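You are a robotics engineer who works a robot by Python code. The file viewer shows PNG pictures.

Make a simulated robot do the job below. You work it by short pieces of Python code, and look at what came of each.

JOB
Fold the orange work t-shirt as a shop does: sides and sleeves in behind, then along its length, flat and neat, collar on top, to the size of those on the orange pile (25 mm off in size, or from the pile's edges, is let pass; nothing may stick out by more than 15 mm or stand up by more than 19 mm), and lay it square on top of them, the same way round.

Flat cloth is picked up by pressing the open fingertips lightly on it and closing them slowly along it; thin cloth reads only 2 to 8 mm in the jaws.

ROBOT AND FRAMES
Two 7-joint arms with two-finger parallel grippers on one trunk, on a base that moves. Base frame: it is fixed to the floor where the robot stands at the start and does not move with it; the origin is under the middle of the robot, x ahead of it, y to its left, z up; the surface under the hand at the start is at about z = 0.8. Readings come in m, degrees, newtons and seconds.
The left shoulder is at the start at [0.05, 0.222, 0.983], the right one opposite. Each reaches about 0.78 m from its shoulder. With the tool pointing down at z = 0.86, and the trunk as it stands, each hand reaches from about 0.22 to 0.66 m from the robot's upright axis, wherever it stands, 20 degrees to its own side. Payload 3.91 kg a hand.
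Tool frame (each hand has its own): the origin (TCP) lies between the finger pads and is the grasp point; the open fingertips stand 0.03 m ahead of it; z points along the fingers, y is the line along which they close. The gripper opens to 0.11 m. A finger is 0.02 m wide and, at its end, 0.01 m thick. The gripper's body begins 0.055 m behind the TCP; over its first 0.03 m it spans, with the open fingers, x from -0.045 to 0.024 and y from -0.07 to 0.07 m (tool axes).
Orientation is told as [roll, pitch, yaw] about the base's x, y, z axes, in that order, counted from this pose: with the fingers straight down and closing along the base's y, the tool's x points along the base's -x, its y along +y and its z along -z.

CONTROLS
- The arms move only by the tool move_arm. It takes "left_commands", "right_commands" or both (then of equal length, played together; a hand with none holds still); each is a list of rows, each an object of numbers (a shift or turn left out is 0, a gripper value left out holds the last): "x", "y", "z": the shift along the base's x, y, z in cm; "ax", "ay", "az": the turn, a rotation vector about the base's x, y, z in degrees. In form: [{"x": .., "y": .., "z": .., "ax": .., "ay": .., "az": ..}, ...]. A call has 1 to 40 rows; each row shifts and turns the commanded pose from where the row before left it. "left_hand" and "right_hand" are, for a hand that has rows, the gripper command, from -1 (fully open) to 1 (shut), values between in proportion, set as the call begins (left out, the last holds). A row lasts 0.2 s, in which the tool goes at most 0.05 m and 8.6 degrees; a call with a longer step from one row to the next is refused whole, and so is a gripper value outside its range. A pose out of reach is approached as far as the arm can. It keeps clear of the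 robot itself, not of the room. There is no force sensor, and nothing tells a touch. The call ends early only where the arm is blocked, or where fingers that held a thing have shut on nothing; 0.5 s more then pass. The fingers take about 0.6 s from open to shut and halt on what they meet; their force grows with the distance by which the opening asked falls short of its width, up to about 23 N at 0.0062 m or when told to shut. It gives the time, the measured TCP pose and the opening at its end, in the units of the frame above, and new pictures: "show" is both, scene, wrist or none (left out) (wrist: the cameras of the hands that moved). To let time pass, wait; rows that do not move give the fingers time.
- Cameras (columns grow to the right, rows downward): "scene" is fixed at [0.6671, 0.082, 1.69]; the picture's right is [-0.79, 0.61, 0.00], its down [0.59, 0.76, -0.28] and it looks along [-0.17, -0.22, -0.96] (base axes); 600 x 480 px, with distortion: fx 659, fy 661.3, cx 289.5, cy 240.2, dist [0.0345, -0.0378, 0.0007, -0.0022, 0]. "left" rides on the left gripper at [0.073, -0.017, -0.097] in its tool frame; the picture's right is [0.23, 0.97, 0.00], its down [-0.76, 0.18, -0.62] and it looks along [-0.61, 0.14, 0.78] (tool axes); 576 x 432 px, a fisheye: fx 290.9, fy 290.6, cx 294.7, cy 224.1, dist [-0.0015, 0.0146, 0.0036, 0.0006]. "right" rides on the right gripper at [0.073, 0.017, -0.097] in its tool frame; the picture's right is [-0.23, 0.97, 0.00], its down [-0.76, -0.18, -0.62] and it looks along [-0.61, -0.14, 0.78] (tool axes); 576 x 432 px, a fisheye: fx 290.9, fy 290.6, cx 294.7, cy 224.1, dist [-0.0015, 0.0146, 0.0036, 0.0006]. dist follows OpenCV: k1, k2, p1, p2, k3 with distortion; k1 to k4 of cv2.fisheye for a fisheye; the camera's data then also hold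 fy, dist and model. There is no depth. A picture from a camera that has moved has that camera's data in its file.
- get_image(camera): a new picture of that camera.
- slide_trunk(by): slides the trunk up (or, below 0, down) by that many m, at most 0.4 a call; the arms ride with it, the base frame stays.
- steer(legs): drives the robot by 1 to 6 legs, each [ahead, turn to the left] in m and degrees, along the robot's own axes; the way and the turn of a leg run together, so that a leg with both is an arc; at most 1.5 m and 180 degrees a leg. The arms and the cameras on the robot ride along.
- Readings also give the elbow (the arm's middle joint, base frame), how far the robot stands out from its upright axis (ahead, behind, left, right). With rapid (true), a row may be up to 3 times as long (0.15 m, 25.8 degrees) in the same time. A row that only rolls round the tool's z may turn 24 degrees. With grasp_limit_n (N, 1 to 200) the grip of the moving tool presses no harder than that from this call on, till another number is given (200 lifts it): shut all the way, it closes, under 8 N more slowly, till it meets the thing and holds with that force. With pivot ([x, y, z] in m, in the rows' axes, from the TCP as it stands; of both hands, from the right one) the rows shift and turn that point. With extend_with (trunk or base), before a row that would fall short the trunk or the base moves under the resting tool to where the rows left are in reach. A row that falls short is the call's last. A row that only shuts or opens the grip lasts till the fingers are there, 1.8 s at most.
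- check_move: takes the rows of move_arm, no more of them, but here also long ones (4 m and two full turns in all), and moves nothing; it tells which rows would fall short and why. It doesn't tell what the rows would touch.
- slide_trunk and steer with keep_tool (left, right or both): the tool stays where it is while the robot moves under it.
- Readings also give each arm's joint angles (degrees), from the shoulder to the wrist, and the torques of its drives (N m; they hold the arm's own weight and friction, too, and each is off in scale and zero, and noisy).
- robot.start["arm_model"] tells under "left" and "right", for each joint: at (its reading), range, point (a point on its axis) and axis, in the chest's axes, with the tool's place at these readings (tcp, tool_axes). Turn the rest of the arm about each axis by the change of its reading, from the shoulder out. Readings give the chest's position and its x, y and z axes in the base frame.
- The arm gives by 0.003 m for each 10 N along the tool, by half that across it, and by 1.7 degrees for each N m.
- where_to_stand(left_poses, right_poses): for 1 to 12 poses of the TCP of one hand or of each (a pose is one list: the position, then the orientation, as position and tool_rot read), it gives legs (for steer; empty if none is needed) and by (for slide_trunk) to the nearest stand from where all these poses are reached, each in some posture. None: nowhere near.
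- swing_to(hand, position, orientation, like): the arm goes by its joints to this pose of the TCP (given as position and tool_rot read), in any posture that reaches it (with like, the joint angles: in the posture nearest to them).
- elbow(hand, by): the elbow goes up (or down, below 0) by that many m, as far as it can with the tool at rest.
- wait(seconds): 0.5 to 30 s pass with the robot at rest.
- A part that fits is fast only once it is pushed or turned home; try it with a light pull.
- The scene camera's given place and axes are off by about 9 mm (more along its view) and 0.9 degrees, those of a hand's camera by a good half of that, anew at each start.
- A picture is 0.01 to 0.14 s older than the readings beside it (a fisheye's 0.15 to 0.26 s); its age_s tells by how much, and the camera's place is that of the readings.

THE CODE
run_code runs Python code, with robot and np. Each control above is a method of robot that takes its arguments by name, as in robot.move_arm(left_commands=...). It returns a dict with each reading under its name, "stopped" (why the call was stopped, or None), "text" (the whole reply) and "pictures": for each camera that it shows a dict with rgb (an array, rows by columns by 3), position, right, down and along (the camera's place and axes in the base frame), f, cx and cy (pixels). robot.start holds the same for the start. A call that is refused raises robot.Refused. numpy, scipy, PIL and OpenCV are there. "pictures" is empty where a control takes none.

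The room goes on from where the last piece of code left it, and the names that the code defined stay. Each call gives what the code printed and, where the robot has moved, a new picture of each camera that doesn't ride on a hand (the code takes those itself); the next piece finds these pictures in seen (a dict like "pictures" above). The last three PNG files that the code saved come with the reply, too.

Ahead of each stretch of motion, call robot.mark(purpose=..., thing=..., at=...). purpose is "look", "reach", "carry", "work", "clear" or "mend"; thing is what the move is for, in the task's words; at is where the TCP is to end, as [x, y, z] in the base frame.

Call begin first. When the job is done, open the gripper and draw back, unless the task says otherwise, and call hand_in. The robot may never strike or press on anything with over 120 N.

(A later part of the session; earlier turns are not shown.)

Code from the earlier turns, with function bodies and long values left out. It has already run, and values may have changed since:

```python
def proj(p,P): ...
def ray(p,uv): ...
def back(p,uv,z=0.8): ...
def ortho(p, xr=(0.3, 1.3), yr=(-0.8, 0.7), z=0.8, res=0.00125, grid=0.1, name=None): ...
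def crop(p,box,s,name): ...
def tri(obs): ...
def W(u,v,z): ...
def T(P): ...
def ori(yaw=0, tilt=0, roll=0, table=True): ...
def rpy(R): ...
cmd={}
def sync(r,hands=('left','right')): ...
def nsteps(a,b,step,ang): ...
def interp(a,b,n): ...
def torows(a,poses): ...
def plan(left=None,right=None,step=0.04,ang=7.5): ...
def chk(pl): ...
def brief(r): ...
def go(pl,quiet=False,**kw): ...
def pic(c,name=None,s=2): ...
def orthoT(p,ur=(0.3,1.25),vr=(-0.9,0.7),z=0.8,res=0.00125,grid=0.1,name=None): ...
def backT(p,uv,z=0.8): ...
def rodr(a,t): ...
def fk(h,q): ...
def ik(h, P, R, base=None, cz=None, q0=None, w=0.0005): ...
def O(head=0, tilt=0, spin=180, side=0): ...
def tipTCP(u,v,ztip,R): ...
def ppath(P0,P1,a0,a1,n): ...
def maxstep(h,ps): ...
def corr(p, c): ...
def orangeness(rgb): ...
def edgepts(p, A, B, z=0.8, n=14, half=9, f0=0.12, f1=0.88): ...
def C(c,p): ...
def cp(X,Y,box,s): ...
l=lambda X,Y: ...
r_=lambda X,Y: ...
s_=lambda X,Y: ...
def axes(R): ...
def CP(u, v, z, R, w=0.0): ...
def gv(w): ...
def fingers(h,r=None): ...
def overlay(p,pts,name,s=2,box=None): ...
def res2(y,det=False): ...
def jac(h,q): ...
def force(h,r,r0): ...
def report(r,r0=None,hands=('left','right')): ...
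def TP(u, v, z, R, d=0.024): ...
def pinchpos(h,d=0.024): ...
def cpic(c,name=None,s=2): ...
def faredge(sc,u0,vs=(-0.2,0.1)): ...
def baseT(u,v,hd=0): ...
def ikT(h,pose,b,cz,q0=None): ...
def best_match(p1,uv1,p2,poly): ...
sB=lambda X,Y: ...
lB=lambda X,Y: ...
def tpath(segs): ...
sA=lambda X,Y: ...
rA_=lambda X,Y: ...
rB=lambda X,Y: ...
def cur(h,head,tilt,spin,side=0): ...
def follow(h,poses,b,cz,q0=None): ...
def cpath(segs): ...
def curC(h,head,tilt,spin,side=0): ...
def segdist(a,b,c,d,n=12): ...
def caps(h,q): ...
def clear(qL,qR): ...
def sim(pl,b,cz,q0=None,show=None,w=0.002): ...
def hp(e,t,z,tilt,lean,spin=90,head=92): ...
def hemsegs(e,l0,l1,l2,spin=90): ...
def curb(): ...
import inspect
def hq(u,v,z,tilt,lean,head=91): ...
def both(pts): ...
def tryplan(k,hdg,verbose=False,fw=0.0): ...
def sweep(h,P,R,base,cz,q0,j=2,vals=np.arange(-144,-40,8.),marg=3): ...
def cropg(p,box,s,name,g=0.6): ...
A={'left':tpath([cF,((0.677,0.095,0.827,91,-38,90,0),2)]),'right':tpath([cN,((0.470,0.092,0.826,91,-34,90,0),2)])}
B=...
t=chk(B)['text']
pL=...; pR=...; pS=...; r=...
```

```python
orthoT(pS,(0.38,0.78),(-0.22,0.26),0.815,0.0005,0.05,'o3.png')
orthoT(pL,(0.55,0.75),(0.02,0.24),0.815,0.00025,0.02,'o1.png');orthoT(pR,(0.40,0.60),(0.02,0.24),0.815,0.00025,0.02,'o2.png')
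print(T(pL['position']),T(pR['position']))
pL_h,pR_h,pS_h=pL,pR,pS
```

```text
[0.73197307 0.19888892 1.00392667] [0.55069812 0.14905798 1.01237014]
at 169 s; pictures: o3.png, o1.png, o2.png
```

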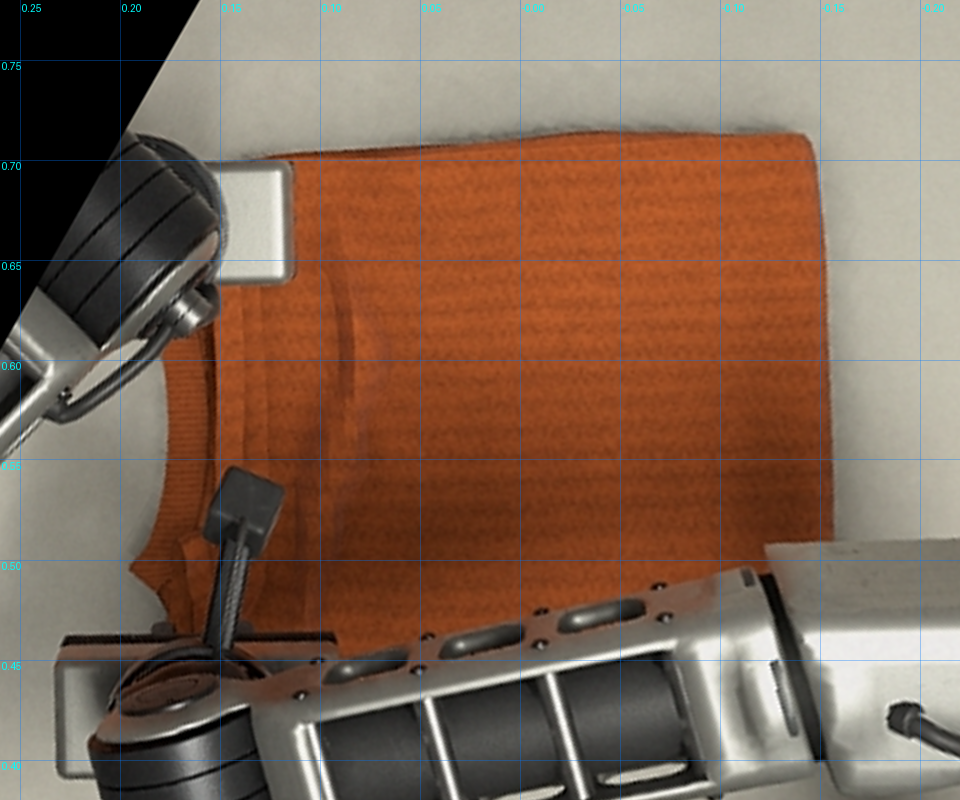

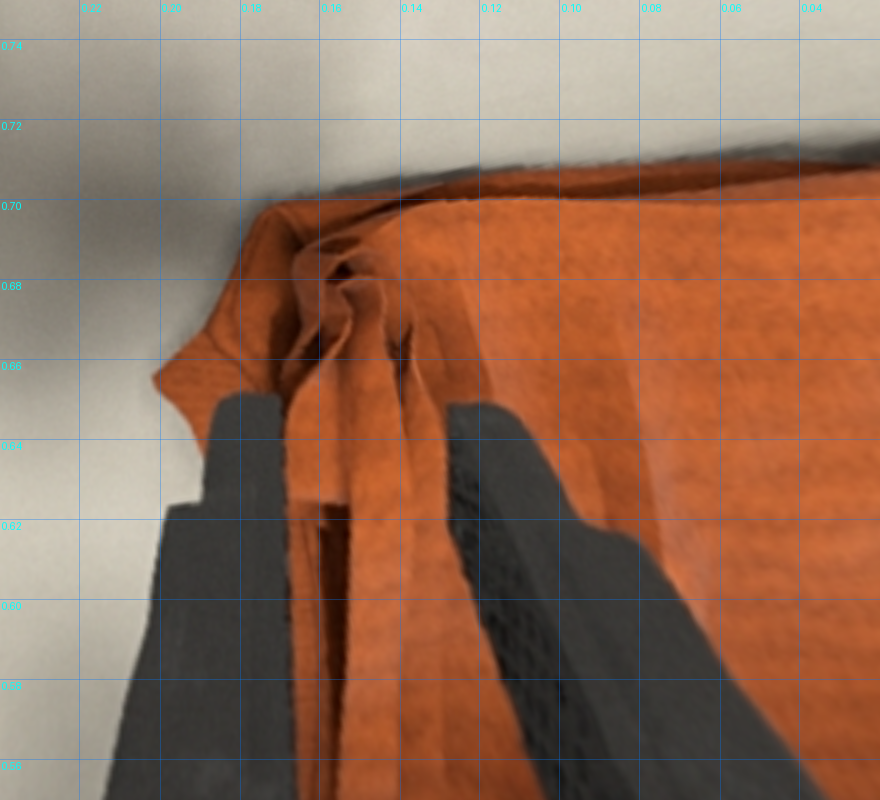

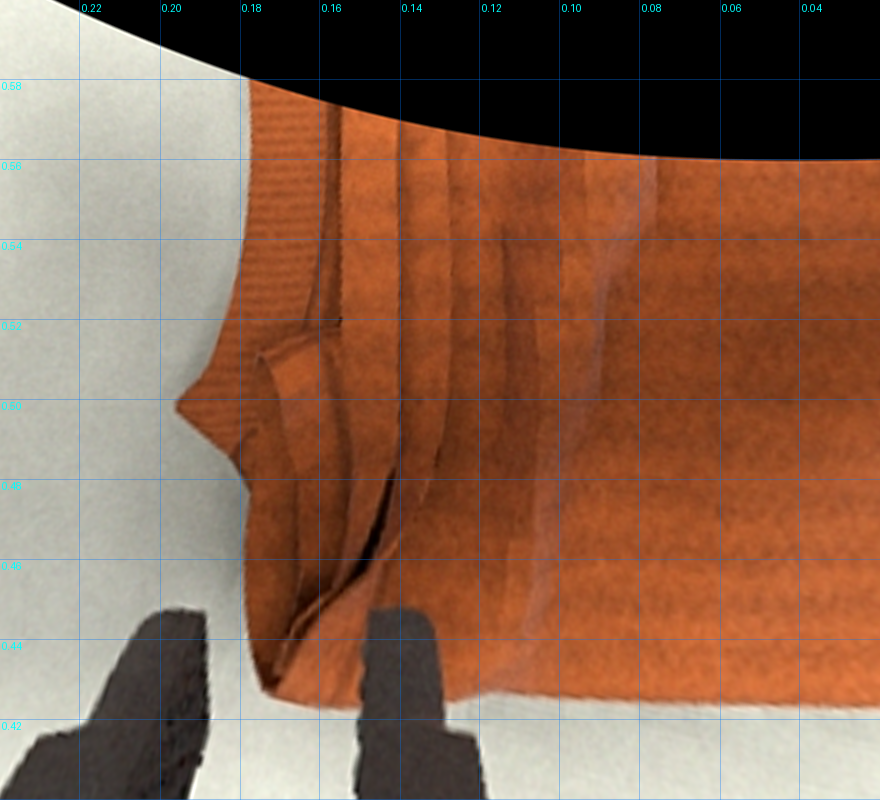

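```python
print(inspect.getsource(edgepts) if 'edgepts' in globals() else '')
def redness(p):
    a=p['rgb'].astype(float); return (a[...,0]-a[...,2])/(a[...,0]+a[...,2]+20)
def sil(p,P0,P1,n=200,th=0.3):
    # walk from P0 (on cloth) to P1 (off) in table coords, return last point with orange
    from scipy.ndimage import map_coordinates
    s=np.linspace(0,1,n)[:,None]; P=np.array(P0)*(1-s)+np.array(P1)*s
    uv=np.array([proj(p,W(*x)) for x in P]).reshape(-1,2)
    R_=map_coordinates(redness(p),[uv[:,1],uv[:,0]],order=1,cval=0)
    i=np.where(R_>th)[0]
    return P[i[-1]] if len(i) else None
for u in (0.70,0.67,0.63,0.58,0.53):
    out=[]
    for z in (0.81,0.82,0.83,0.84):
        a=sil(pS,(u,-0.1,z),(u,-0.3,z)); b=sil(pL,(u,-0.05,z),(u,-0.3,z))
        out.append((z,round(a[1],4),round(b[1],4)))
    # circle fit: tangent lines
    cS=T(pS['position']);cL=T(pL['position'])
    A_=[];bb=[]
    for c,v in ((cS,out[1][1]),(cL,out[1][2])):
        d=np.array([v-c[1],0.82-c[2]]); d/=np.linalg.norm(d); n=np.array([-d[1],d[0]]) # normal pointing to +v
        # n.(vc-v,0.8+r-0.82)=r
        A_.append([n[0],n[1]-1]); bb.append(n[0]*v+n[1]*0.02)
    vc,r_=np.linalg.solve(A_,bb)
    print(u,out,'apex',round(vc-r_,4),'loop dia',round(2*r_,4))
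```

```text
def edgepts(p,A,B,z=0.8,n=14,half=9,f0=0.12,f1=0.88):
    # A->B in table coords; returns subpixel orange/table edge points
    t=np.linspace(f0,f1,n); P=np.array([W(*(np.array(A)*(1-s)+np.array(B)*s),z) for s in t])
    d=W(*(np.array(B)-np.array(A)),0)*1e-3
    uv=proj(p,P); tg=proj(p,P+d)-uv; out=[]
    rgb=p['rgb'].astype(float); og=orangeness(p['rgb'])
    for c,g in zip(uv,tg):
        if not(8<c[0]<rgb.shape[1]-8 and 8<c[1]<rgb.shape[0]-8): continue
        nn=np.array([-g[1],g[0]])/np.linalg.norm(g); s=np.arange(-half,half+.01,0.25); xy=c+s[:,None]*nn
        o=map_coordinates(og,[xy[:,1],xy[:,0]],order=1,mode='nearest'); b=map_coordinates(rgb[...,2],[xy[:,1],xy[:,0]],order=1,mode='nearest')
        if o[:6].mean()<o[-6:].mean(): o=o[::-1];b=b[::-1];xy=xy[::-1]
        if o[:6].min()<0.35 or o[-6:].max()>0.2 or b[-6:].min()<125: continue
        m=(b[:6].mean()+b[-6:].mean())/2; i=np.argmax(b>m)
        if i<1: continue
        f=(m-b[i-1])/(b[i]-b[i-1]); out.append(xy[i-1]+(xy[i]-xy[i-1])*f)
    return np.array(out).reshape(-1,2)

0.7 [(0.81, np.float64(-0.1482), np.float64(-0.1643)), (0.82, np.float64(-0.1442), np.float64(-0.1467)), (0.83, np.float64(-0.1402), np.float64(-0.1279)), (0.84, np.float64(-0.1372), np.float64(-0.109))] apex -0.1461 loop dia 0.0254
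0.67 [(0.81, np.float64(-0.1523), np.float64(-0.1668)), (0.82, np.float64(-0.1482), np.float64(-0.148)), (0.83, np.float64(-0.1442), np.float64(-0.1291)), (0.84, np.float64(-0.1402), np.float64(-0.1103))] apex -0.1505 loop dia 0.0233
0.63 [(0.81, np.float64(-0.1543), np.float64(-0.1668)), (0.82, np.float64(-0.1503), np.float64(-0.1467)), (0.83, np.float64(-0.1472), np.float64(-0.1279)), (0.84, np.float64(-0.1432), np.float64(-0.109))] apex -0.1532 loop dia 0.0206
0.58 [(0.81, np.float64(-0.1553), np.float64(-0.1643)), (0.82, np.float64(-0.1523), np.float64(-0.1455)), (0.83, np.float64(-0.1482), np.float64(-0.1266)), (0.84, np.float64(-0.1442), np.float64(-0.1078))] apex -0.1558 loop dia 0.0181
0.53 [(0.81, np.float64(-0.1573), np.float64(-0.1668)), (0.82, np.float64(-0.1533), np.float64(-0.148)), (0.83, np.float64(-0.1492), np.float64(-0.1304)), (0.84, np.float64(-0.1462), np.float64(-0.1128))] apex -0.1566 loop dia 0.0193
at 169 s; pictures: none, as the robot has not moved
```

```python
A={'left':cpath([curC('left',91,-8,90,-3),((0.675,0.132,0.845,91,0,90,0),2),((0.677,0.140,0.826,91,0,90,0),2),((0.678,0.153,0.814,91,0,90,0),2),((0.678,0.154,0.8075,91,0,90,0),2)]),
   'right':cpath([curC('right',91,-2,90,0),((0.458,0.130,0.845,91,0,90,0),2),((0.456,0.138,0.826,91,0,90,0),2),((0.455,0.151,0.814,91,0,90,0),2),((0.455,0.152,0.8075,91,0,90,0),2)])}
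t=chk(A)['text'];print(t)
if 'fall short' not in t:
    robot.mark(purpose="work",thing="flatten the hem corners of the t-shirt",at=[float(x) for x in A['left'][-1][0]])
    r=go({h:p[:2] for h,p in A.items()},left_hand=gv(0.004),right_hand=gv(0.004),quiet=True); rA=r
    pL1=cpic('left','l1.png'); pR1=cpic('right','r1.png')
    print(r['left_width'],r['right_width'])
```

```text
8 rows: every row is in reach
every row is in reach
0.0112 0.0125
at 170 s; pictures: scene, l1.png, r1.png
```

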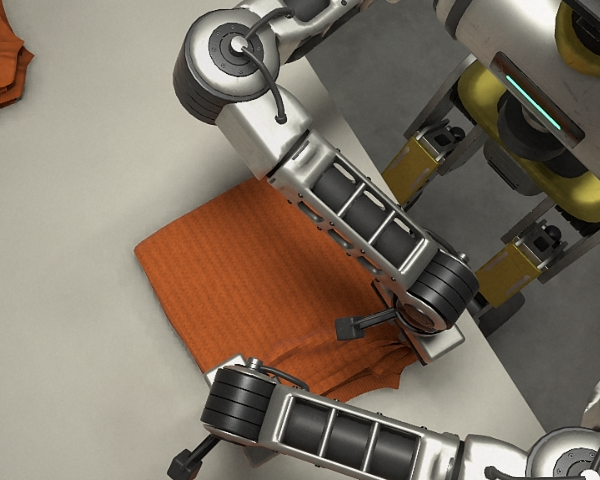

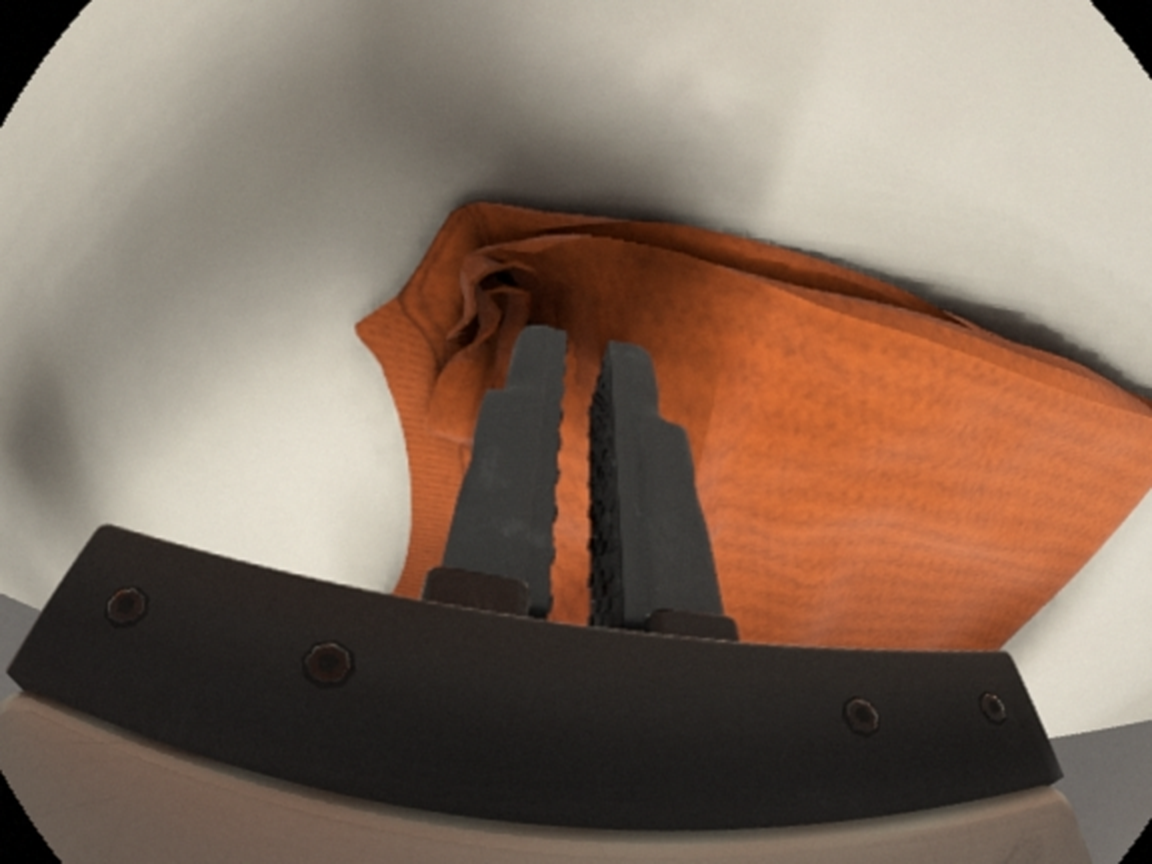

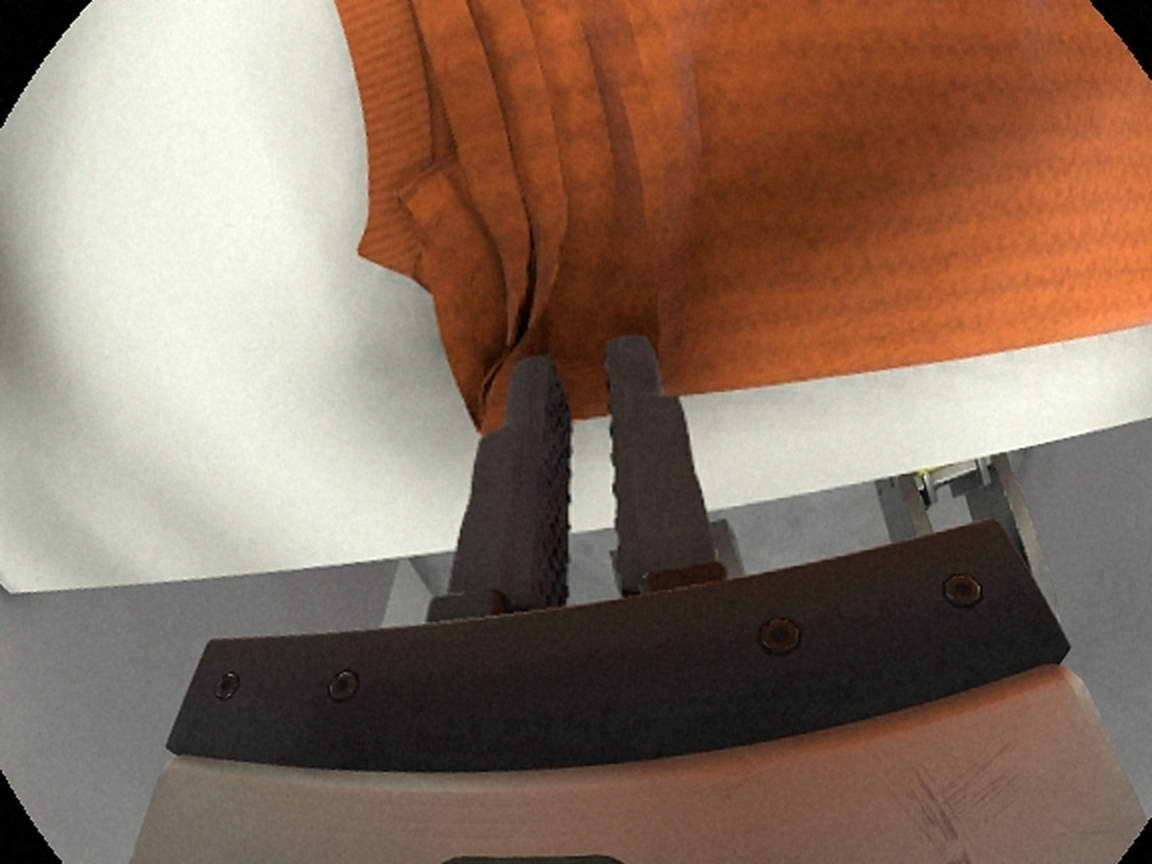

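```python
def tr(pa,a,pb,b,n=''):
    X,e=tri([(pa,(a[0]/2,a[1]/2)),(pb,(b[0]/2,b[1]/2))]);print(n,T(X).round(4),e); return T(X)
tr(pR_h,(582,392),pR1,(481,432),'near hem corner');tr(pR_h,(518,194),pR1,(398,197),'flap corner');tr(pR_h,(469,241),pR1,(358,252),'collar tip N')
tr(pR_h,(570,160),pR1,(457,160),'flap/hem')
tr(pL_h,(445,301),pL1,(355,326),'collar tip F');tr(pL_h,(620,262),pL1,(530,293),'curl');tr(pL_h,(562,243),pL1,(463,262),'curl2');tr(pL_h,(556,195),pL1,(468,203),'shoulder F')
cropg(pL_h,(250,90,340,180),8,'c1.png');cropg(pL1,(200,90,290,200),8,'c2.png')
```

```text
near hem corner [0.435  0.1699 0.828 ] [array([-0., -0.]), array([0., 0.])]
flap corner [0.5087 0.1757 0.807 ] [array([0. , 0.1]), array([-0. , -0.1])]
collar tip N [0.4929 0.2008 0.7935] [array([-0. , -0.2]), array([0. , 0.2])]
flap/hem [0.515  0.1554 0.8059] [array([0. , 1.6]), array([-0.1, -2. ])]
collar tip F [0.6492 0.2017 0.8002] [array([0.1, 0.4]), array([-0.1, -0.5])]
curl [0.6813 0.1468 0.822 ] [array([0.2, 0.8]), array([-0.2, -1. ])]
curl2 [0.6828 0.1664 0.8149] [array([-0.1, -0.3]), array([0.1, 0.4])]
shoulder F [0.6958 0.1699 0.8004] [array([0., 0.]), array([-0., -0.])]
at 170 s; pictures: c1.png, c2.png
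```

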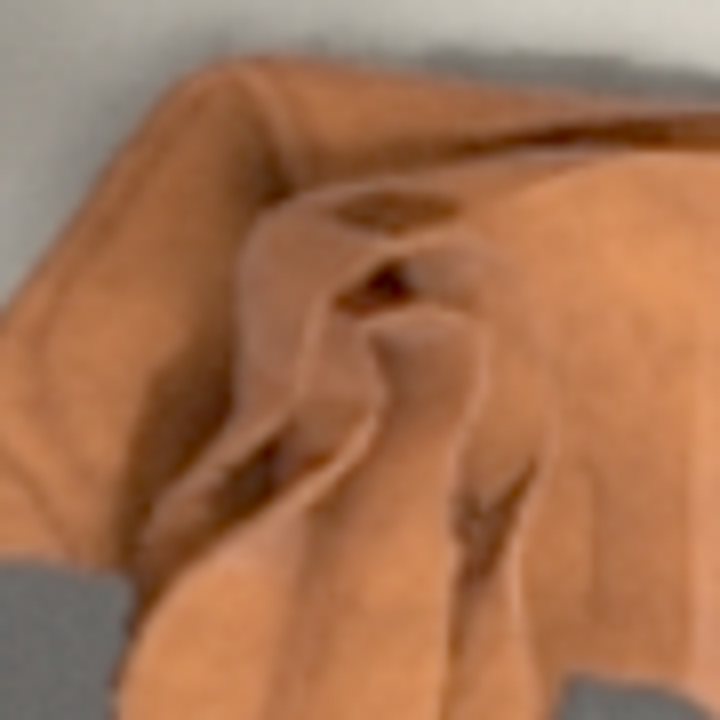

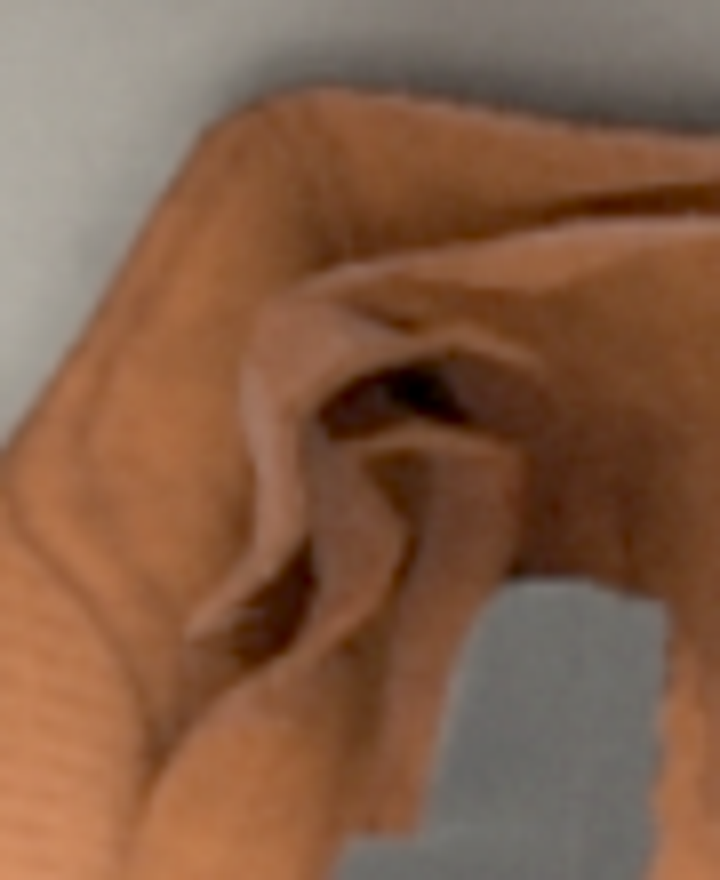

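```python
A={'left':cpath([curC('left',91,0,90,0),((0.679,0.119,0.821,91,0,90,0),2),((0.680,0.135,0.8165,91,0,90,0),2),((0.681,0.153,0.8135,91,0,90,0),2),((0.681,0.154,0.8075,91,0,90,0),2)]),
   'right':cpath([curC('right',91,0,90,0),((0.449,0.124,0.823,91,0,90,0),2),((0.448,0.138,0.818,91,0,90,0),2),((0.447,0.152,0.814,91,0,90,0),2),((0.447,0.153,0.8075,91,0,90,0),2)])}
t=chk(A)['text'];print(t)
if 'fall short' not in t:
    r=go(A); report(r,rA)
    pL=cpic('left','l0.png'); pR=cpic('right','r0.png')
```

```text
8 rows: every row is in reach
every row is in reach
t 172.0 stopped None base [0.1696, -0.0184, 0.9] chest z 1.1041
  left uvz [0.6808 0.153  0.8392] rot [0.0, 0.2, 172.4] w 0.0044 q [89.8, 14.4, -105.2, 68.4, -84.6, 75.7, 45.0] tq [10.01, 0.9, 4.74, -1.7, -0.16, 0.39, -0.12]
  right uvz [0.4474 0.1531 0.8387] rot [0.2, 0.2, 172.6] w 0.0044 q [96.2, -7.8, -109.3, 97.8, -86.5, 69.5, 112.1] tq [9.96, 0.57, 5.95, -0.61, -0.19, -0.16, 0.05]
left err mm [-0.2 -1.   1.7] w 0.0044 F [ 0.  -1.1  2.7]   right err mm [0.4 0.1 1.2] w 0.0044 F [1.  1.5 1.3]
at 172 s; pictures: scene, l0.png, r0.png
```

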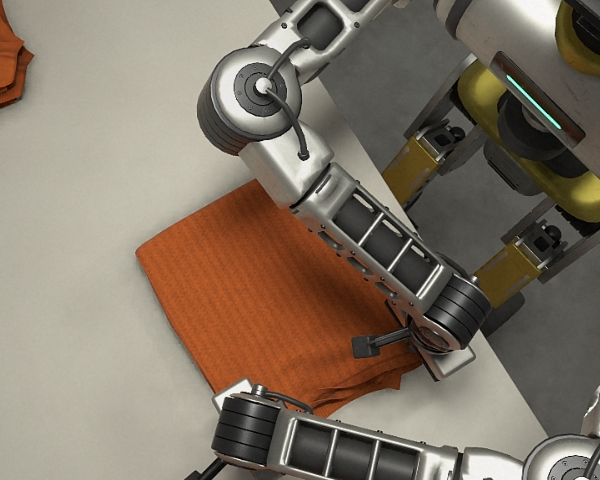

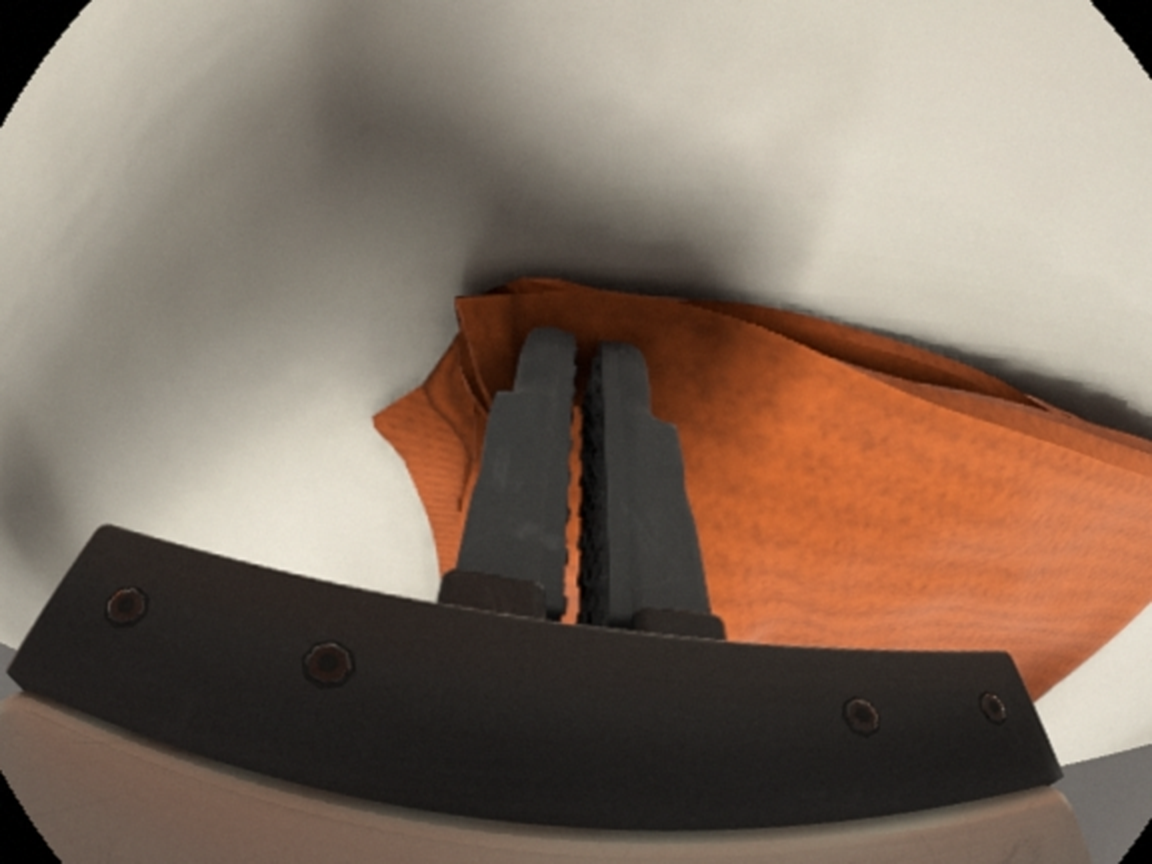

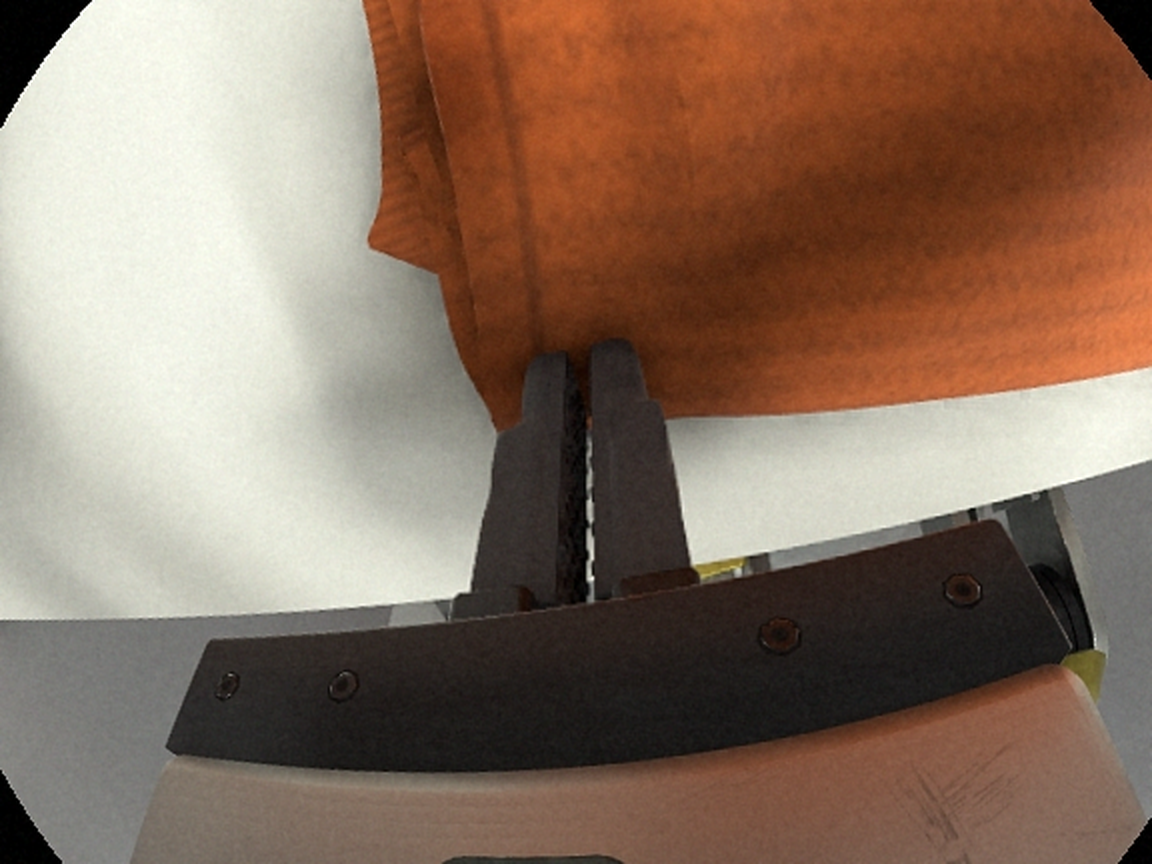

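```python
pS=cpic('scene')
orthoT(pS,(0.38,0.78),(-0.22,0.26),0.81,0.0005,0.05,'o3.png')
orthoT(pL,(0.55,0.75),(0.02,0.24),0.81,0.00025,0.02,'o1.png');orthoT(pR,(0.40,0.60),(0.02,0.24),0.81,0.00025,0.02,'o2.png')
pL_p,pR_p=pL,pR
```

```text
at 172 s; pictures: o3.png, o1.png, o2.png
```

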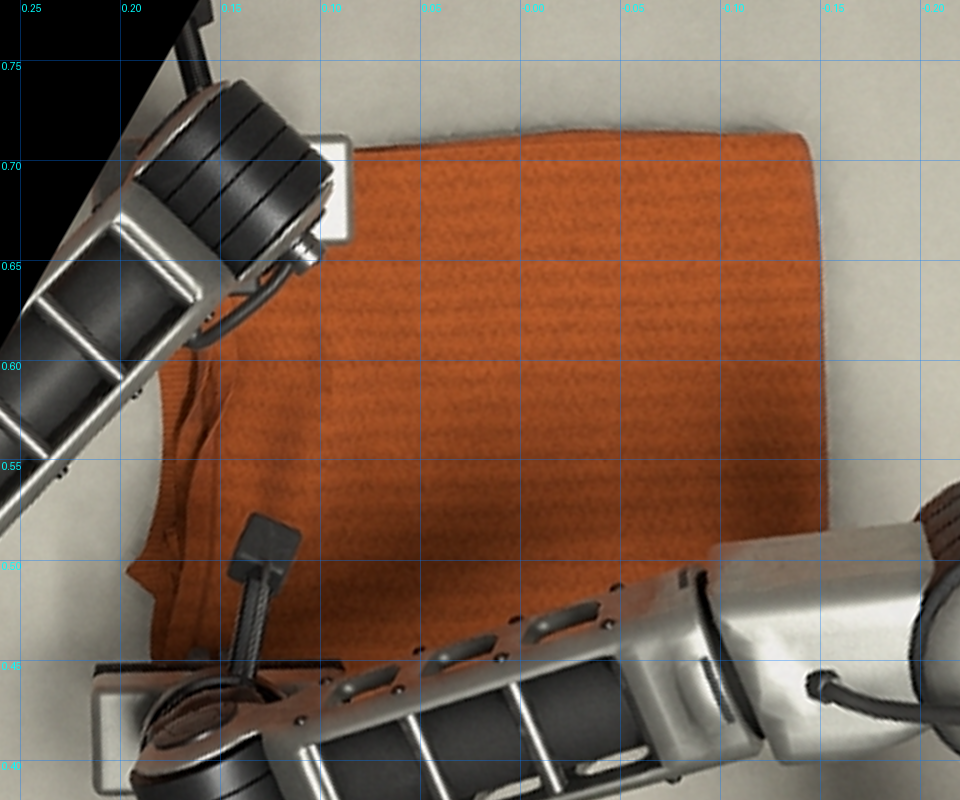

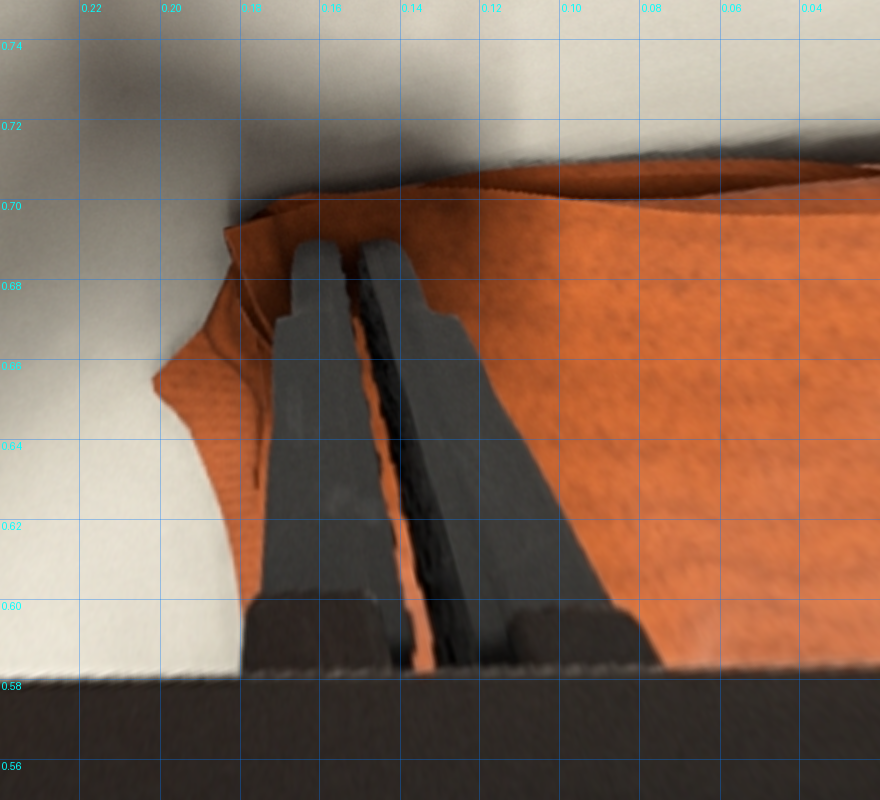

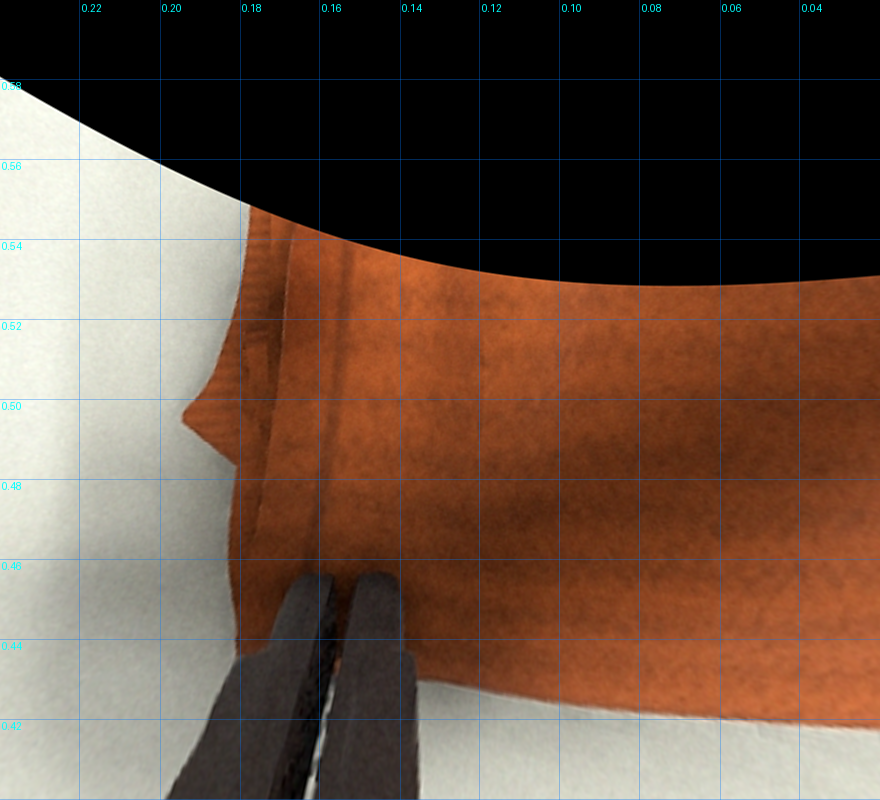

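```python
A={'left':cpath([curC('left',91,0,90,0),((0.679,0.156,0.84,91,0,90,0),2),((0.60,0.185,0.865,91,0,90,0),3),((0.505,0.196,0.85,91,0,90,0),3),((0.500,0.196,0.828,91,0,90,0),1)]),
   'right':cpath([curC('right',91,0,90,0),((0.447,0.150,0.84,91,0,90,0),2),((0.447,0.04,0.865,91,0,90,0),3),((0.447,-0.062,0.855,91,0,90,0),3),((0.447,-0.07,0.84,91,0,90,0),1)])}
q=sim(A,*curb(),show=[4,7])
t=chk(A)['text'];print(t)
if 'fall short' not in t:
    robot.mark(purpose="reach",thing="collar tip and side edge of the t-shirt, to draw the hem back level with the shoulders",at=[float(x) for x in A['right'][-1][0]])
    r=go({h:p[:2] for h,p in A.items()},quiet=True)
    pL2=cpic('left','l1.png'); pR2=cpic('right','r1.png')
    r=go({h:p[2:] for h,p in A.items()},left_hand=1,right_hand=gv(0.06)); rA=r
    pL=cpic('left','l0.png'); pR=cpic('right','r0.png'); pS=cpic('scene','s0.png')
```

```text
4 L [98, 30, -104, 96, -84, 79, 57] (0.0, 0.0) [0.42, 0.41, 1.14] R [106, 15, -107, 124, -84, 71, 114] (0.0, 0.0) [0.54, -0.21, 1.18] (np.float64(0.08), 'body', 'cam')
7 L [99, 41, -107, 120, -90, 77, 70] (0.0, 0.0) [0.39, 0.45, 1.14] R [108, 36, -115, 140, -91, 70, 109] (0.0, 0.0) [0.52, -0.32, 1.17] (np.float64(0.106), 'body', 'body')
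8 L [96, 41, -109, 121, -93, 75, 71] (0.0, 0.0) [0.39, 0.45, 1.12] R [106, 37, -118, 140, -95, 69, 109] (0.0, 0.0) [0.52, -0.33, 1.16] (np.float64(0.11), 'body', 'body')
9 rows: every row is in reach
every row is in reach
t 175.1 stopped None base [0.1696, -0.0183, 0.9] chest z 1.1037
  left uvz [0.4995 0.1956 0.8577] rot [-0.2, 0.2, 172.4] w 0.0 q [98.3, 41.0, -111.2, 121.6, -93.1, 73.5, 71.6] tq [7.45, 0.22, 5.75, -0.21, -0.13, 0.18, -0.12]
  right uvz [ 0.4468 -0.0697  0.8705] rot [0.1, 0.1, 172.6] w 0.0598 q [105.8, 36.4, -116.5, 139.9, -94.8, 69.5, 109.5] tq [8.5, -0.55, 4.51, -0.58, -0.19, 0.06, 0.01]
at 175 s; pictures: scene, l0.png, r0.png, s0.png
```

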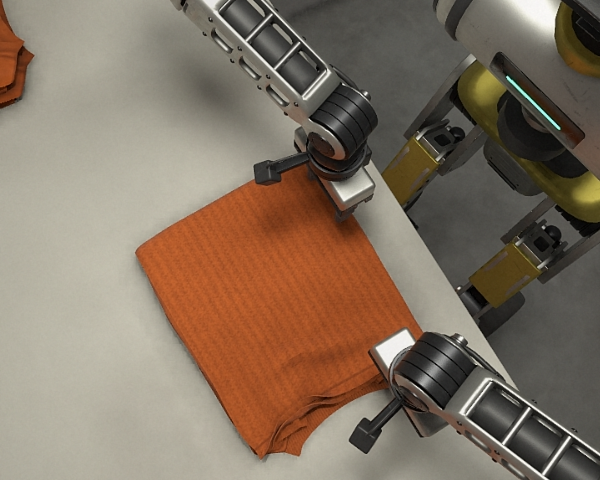

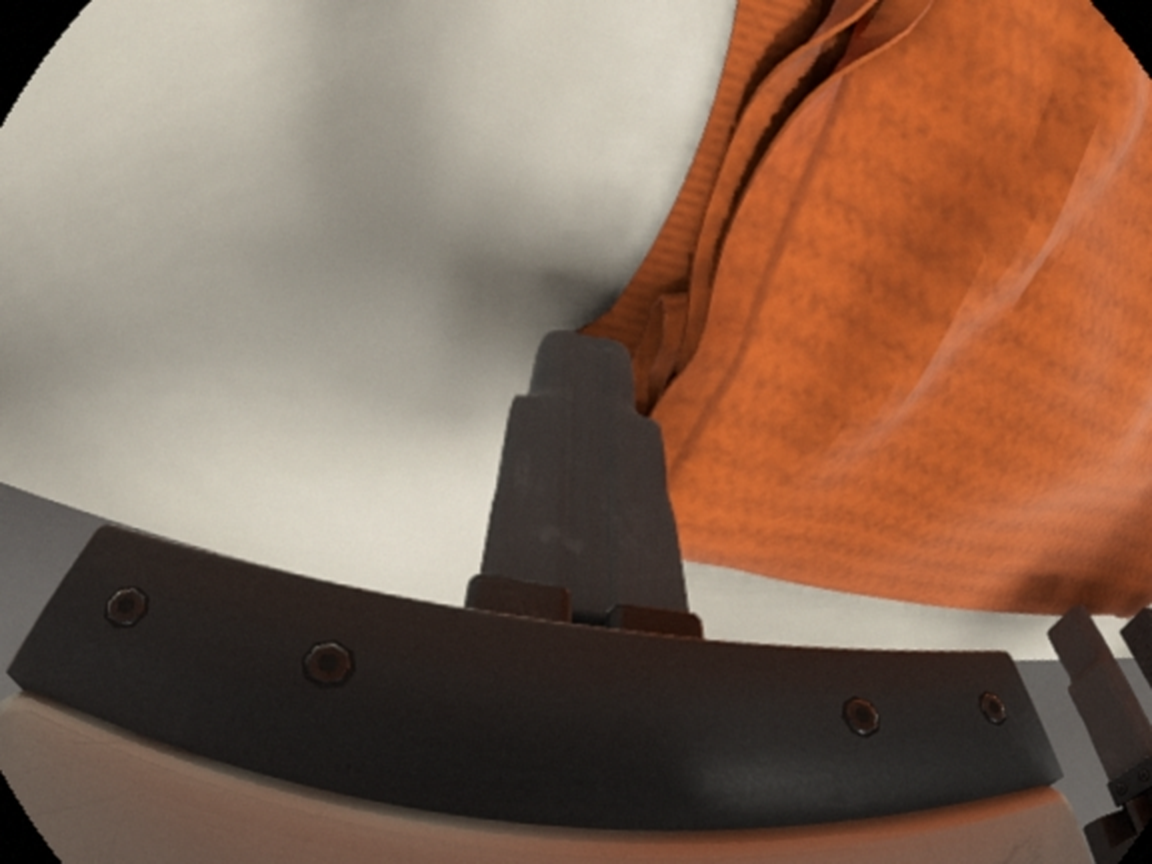

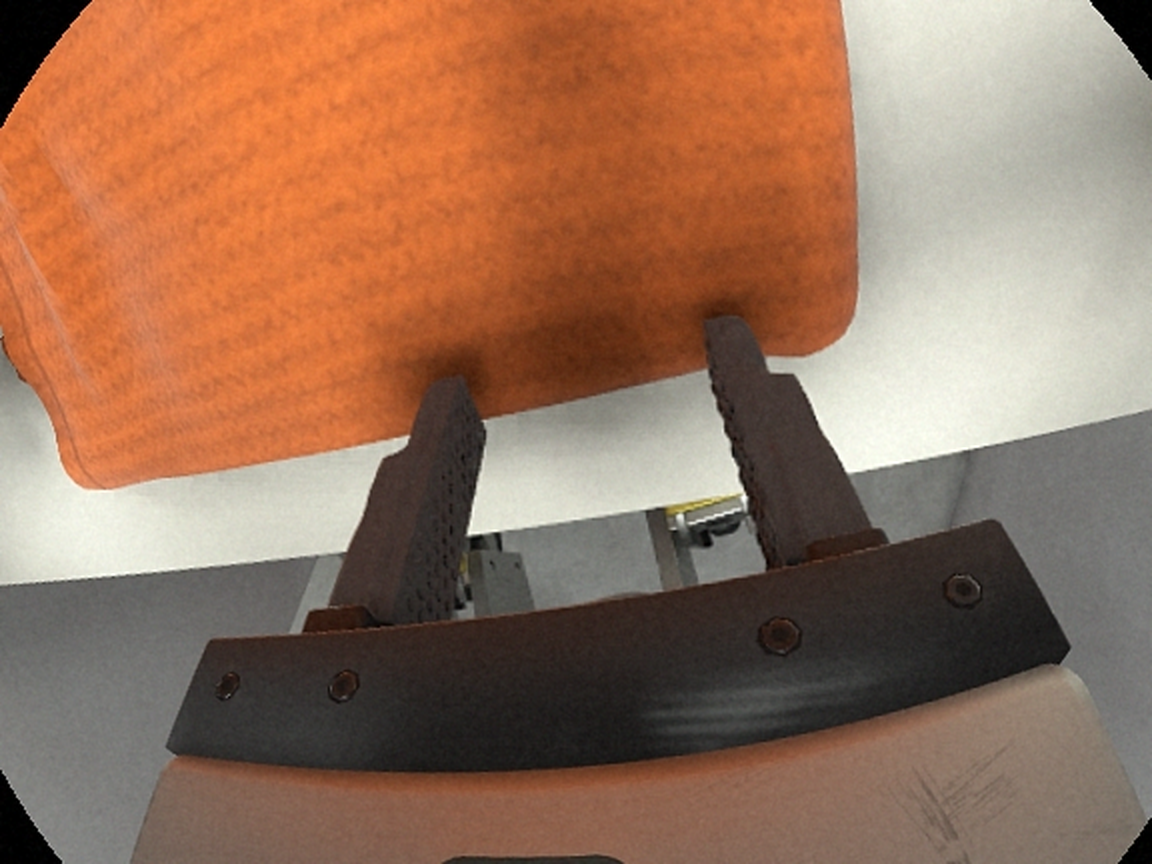

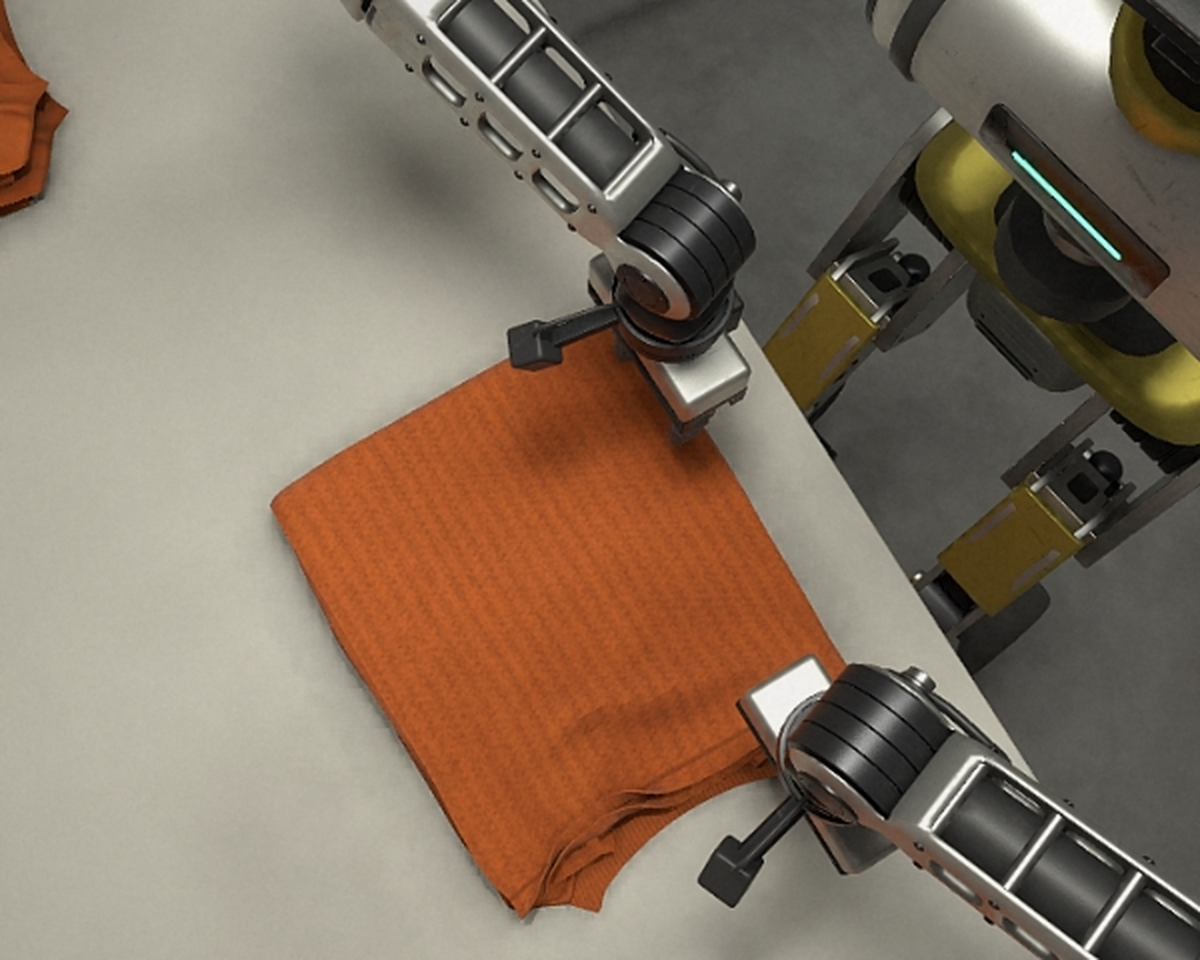

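```python
orthoT(pS,(0.38,0.78),(-0.22,0.26),0.81,0.0005,0.05,'o3.png')
orthoT(pL,(0.42,0.60),(0.08,0.24),0.803,0.00025,0.02,'o1.png');orthoT(pR,(0.39,0.56),(-0.2,0.22),0.815,0.0004,0.02,'o2.png')
```

```text
at 175 s; pictures: o3.png, o1.png, o2.png
```

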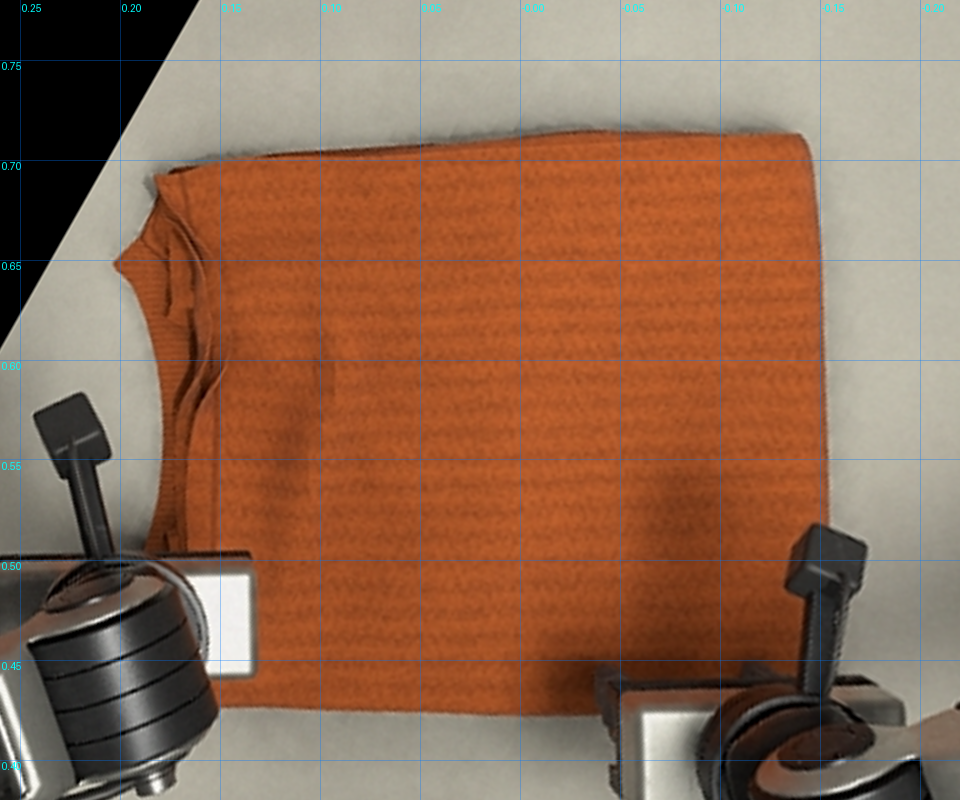

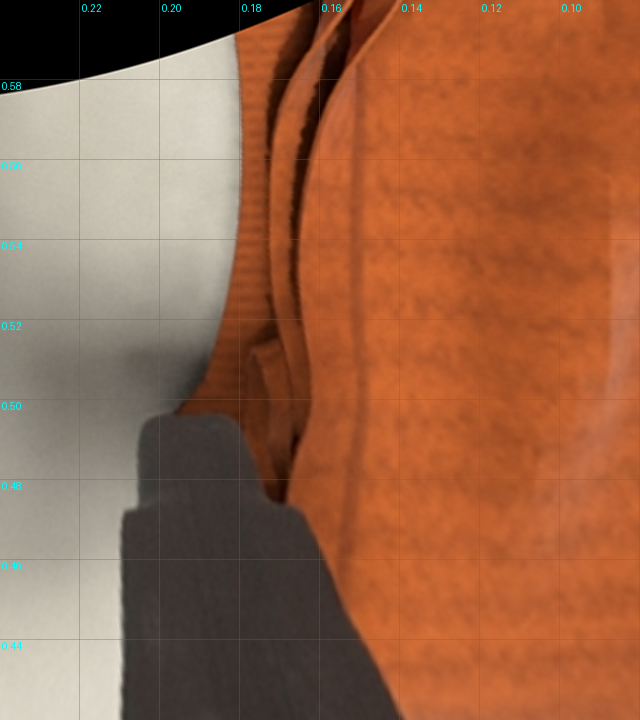

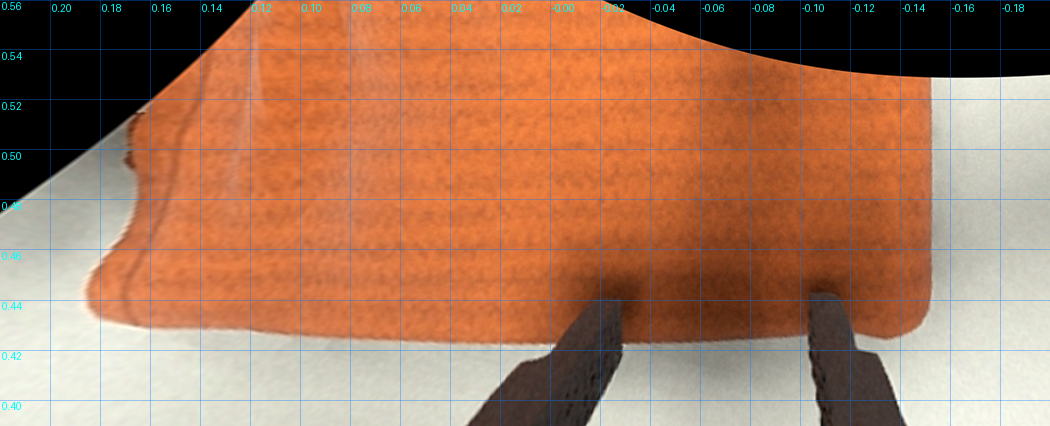

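```python
A={'left':cpath([curC('left',91,0,90,0),((0.498,0.1945,0.806,91,0,90,0),2),((0.498,0.194,0.7995,91,0,90,0),2)]),
   'right':cpath([curC('right',91,0,90,0),((0.448,-0.06,0.815,91,0,90,0),2),((0.448,-0.06,0.8072,91,0,90,0),2)])}
D1={'right':cpath([(0.448,-0.06,0.8072,91,0,90,0),((0.4505,-0.072,0.8072,91,0,90,0),3)])}
t=chk({'left':A['left']+[A['left'][-1]]*3,'right':A['right']+D1['right']})['text'];print(t)
if 'fall short' not in t:
    r=go(A,quiet=True); report(r,rA)
    pLa=cpic('left','l1.png'); pRa=cpic('right','r1.png')
```

```text
7 rows: every row is in reach
every row is in reach
left err mm [-0.2 -0.6  2.8] w 0.0 F [-0.2  1.5  6.3]   right err mm [0.1 0.6 2.2] w 0.0595 F [ 1.7 -0.1  0.5]
at 176 s; pictures: scene, l1.png, r1.png
```

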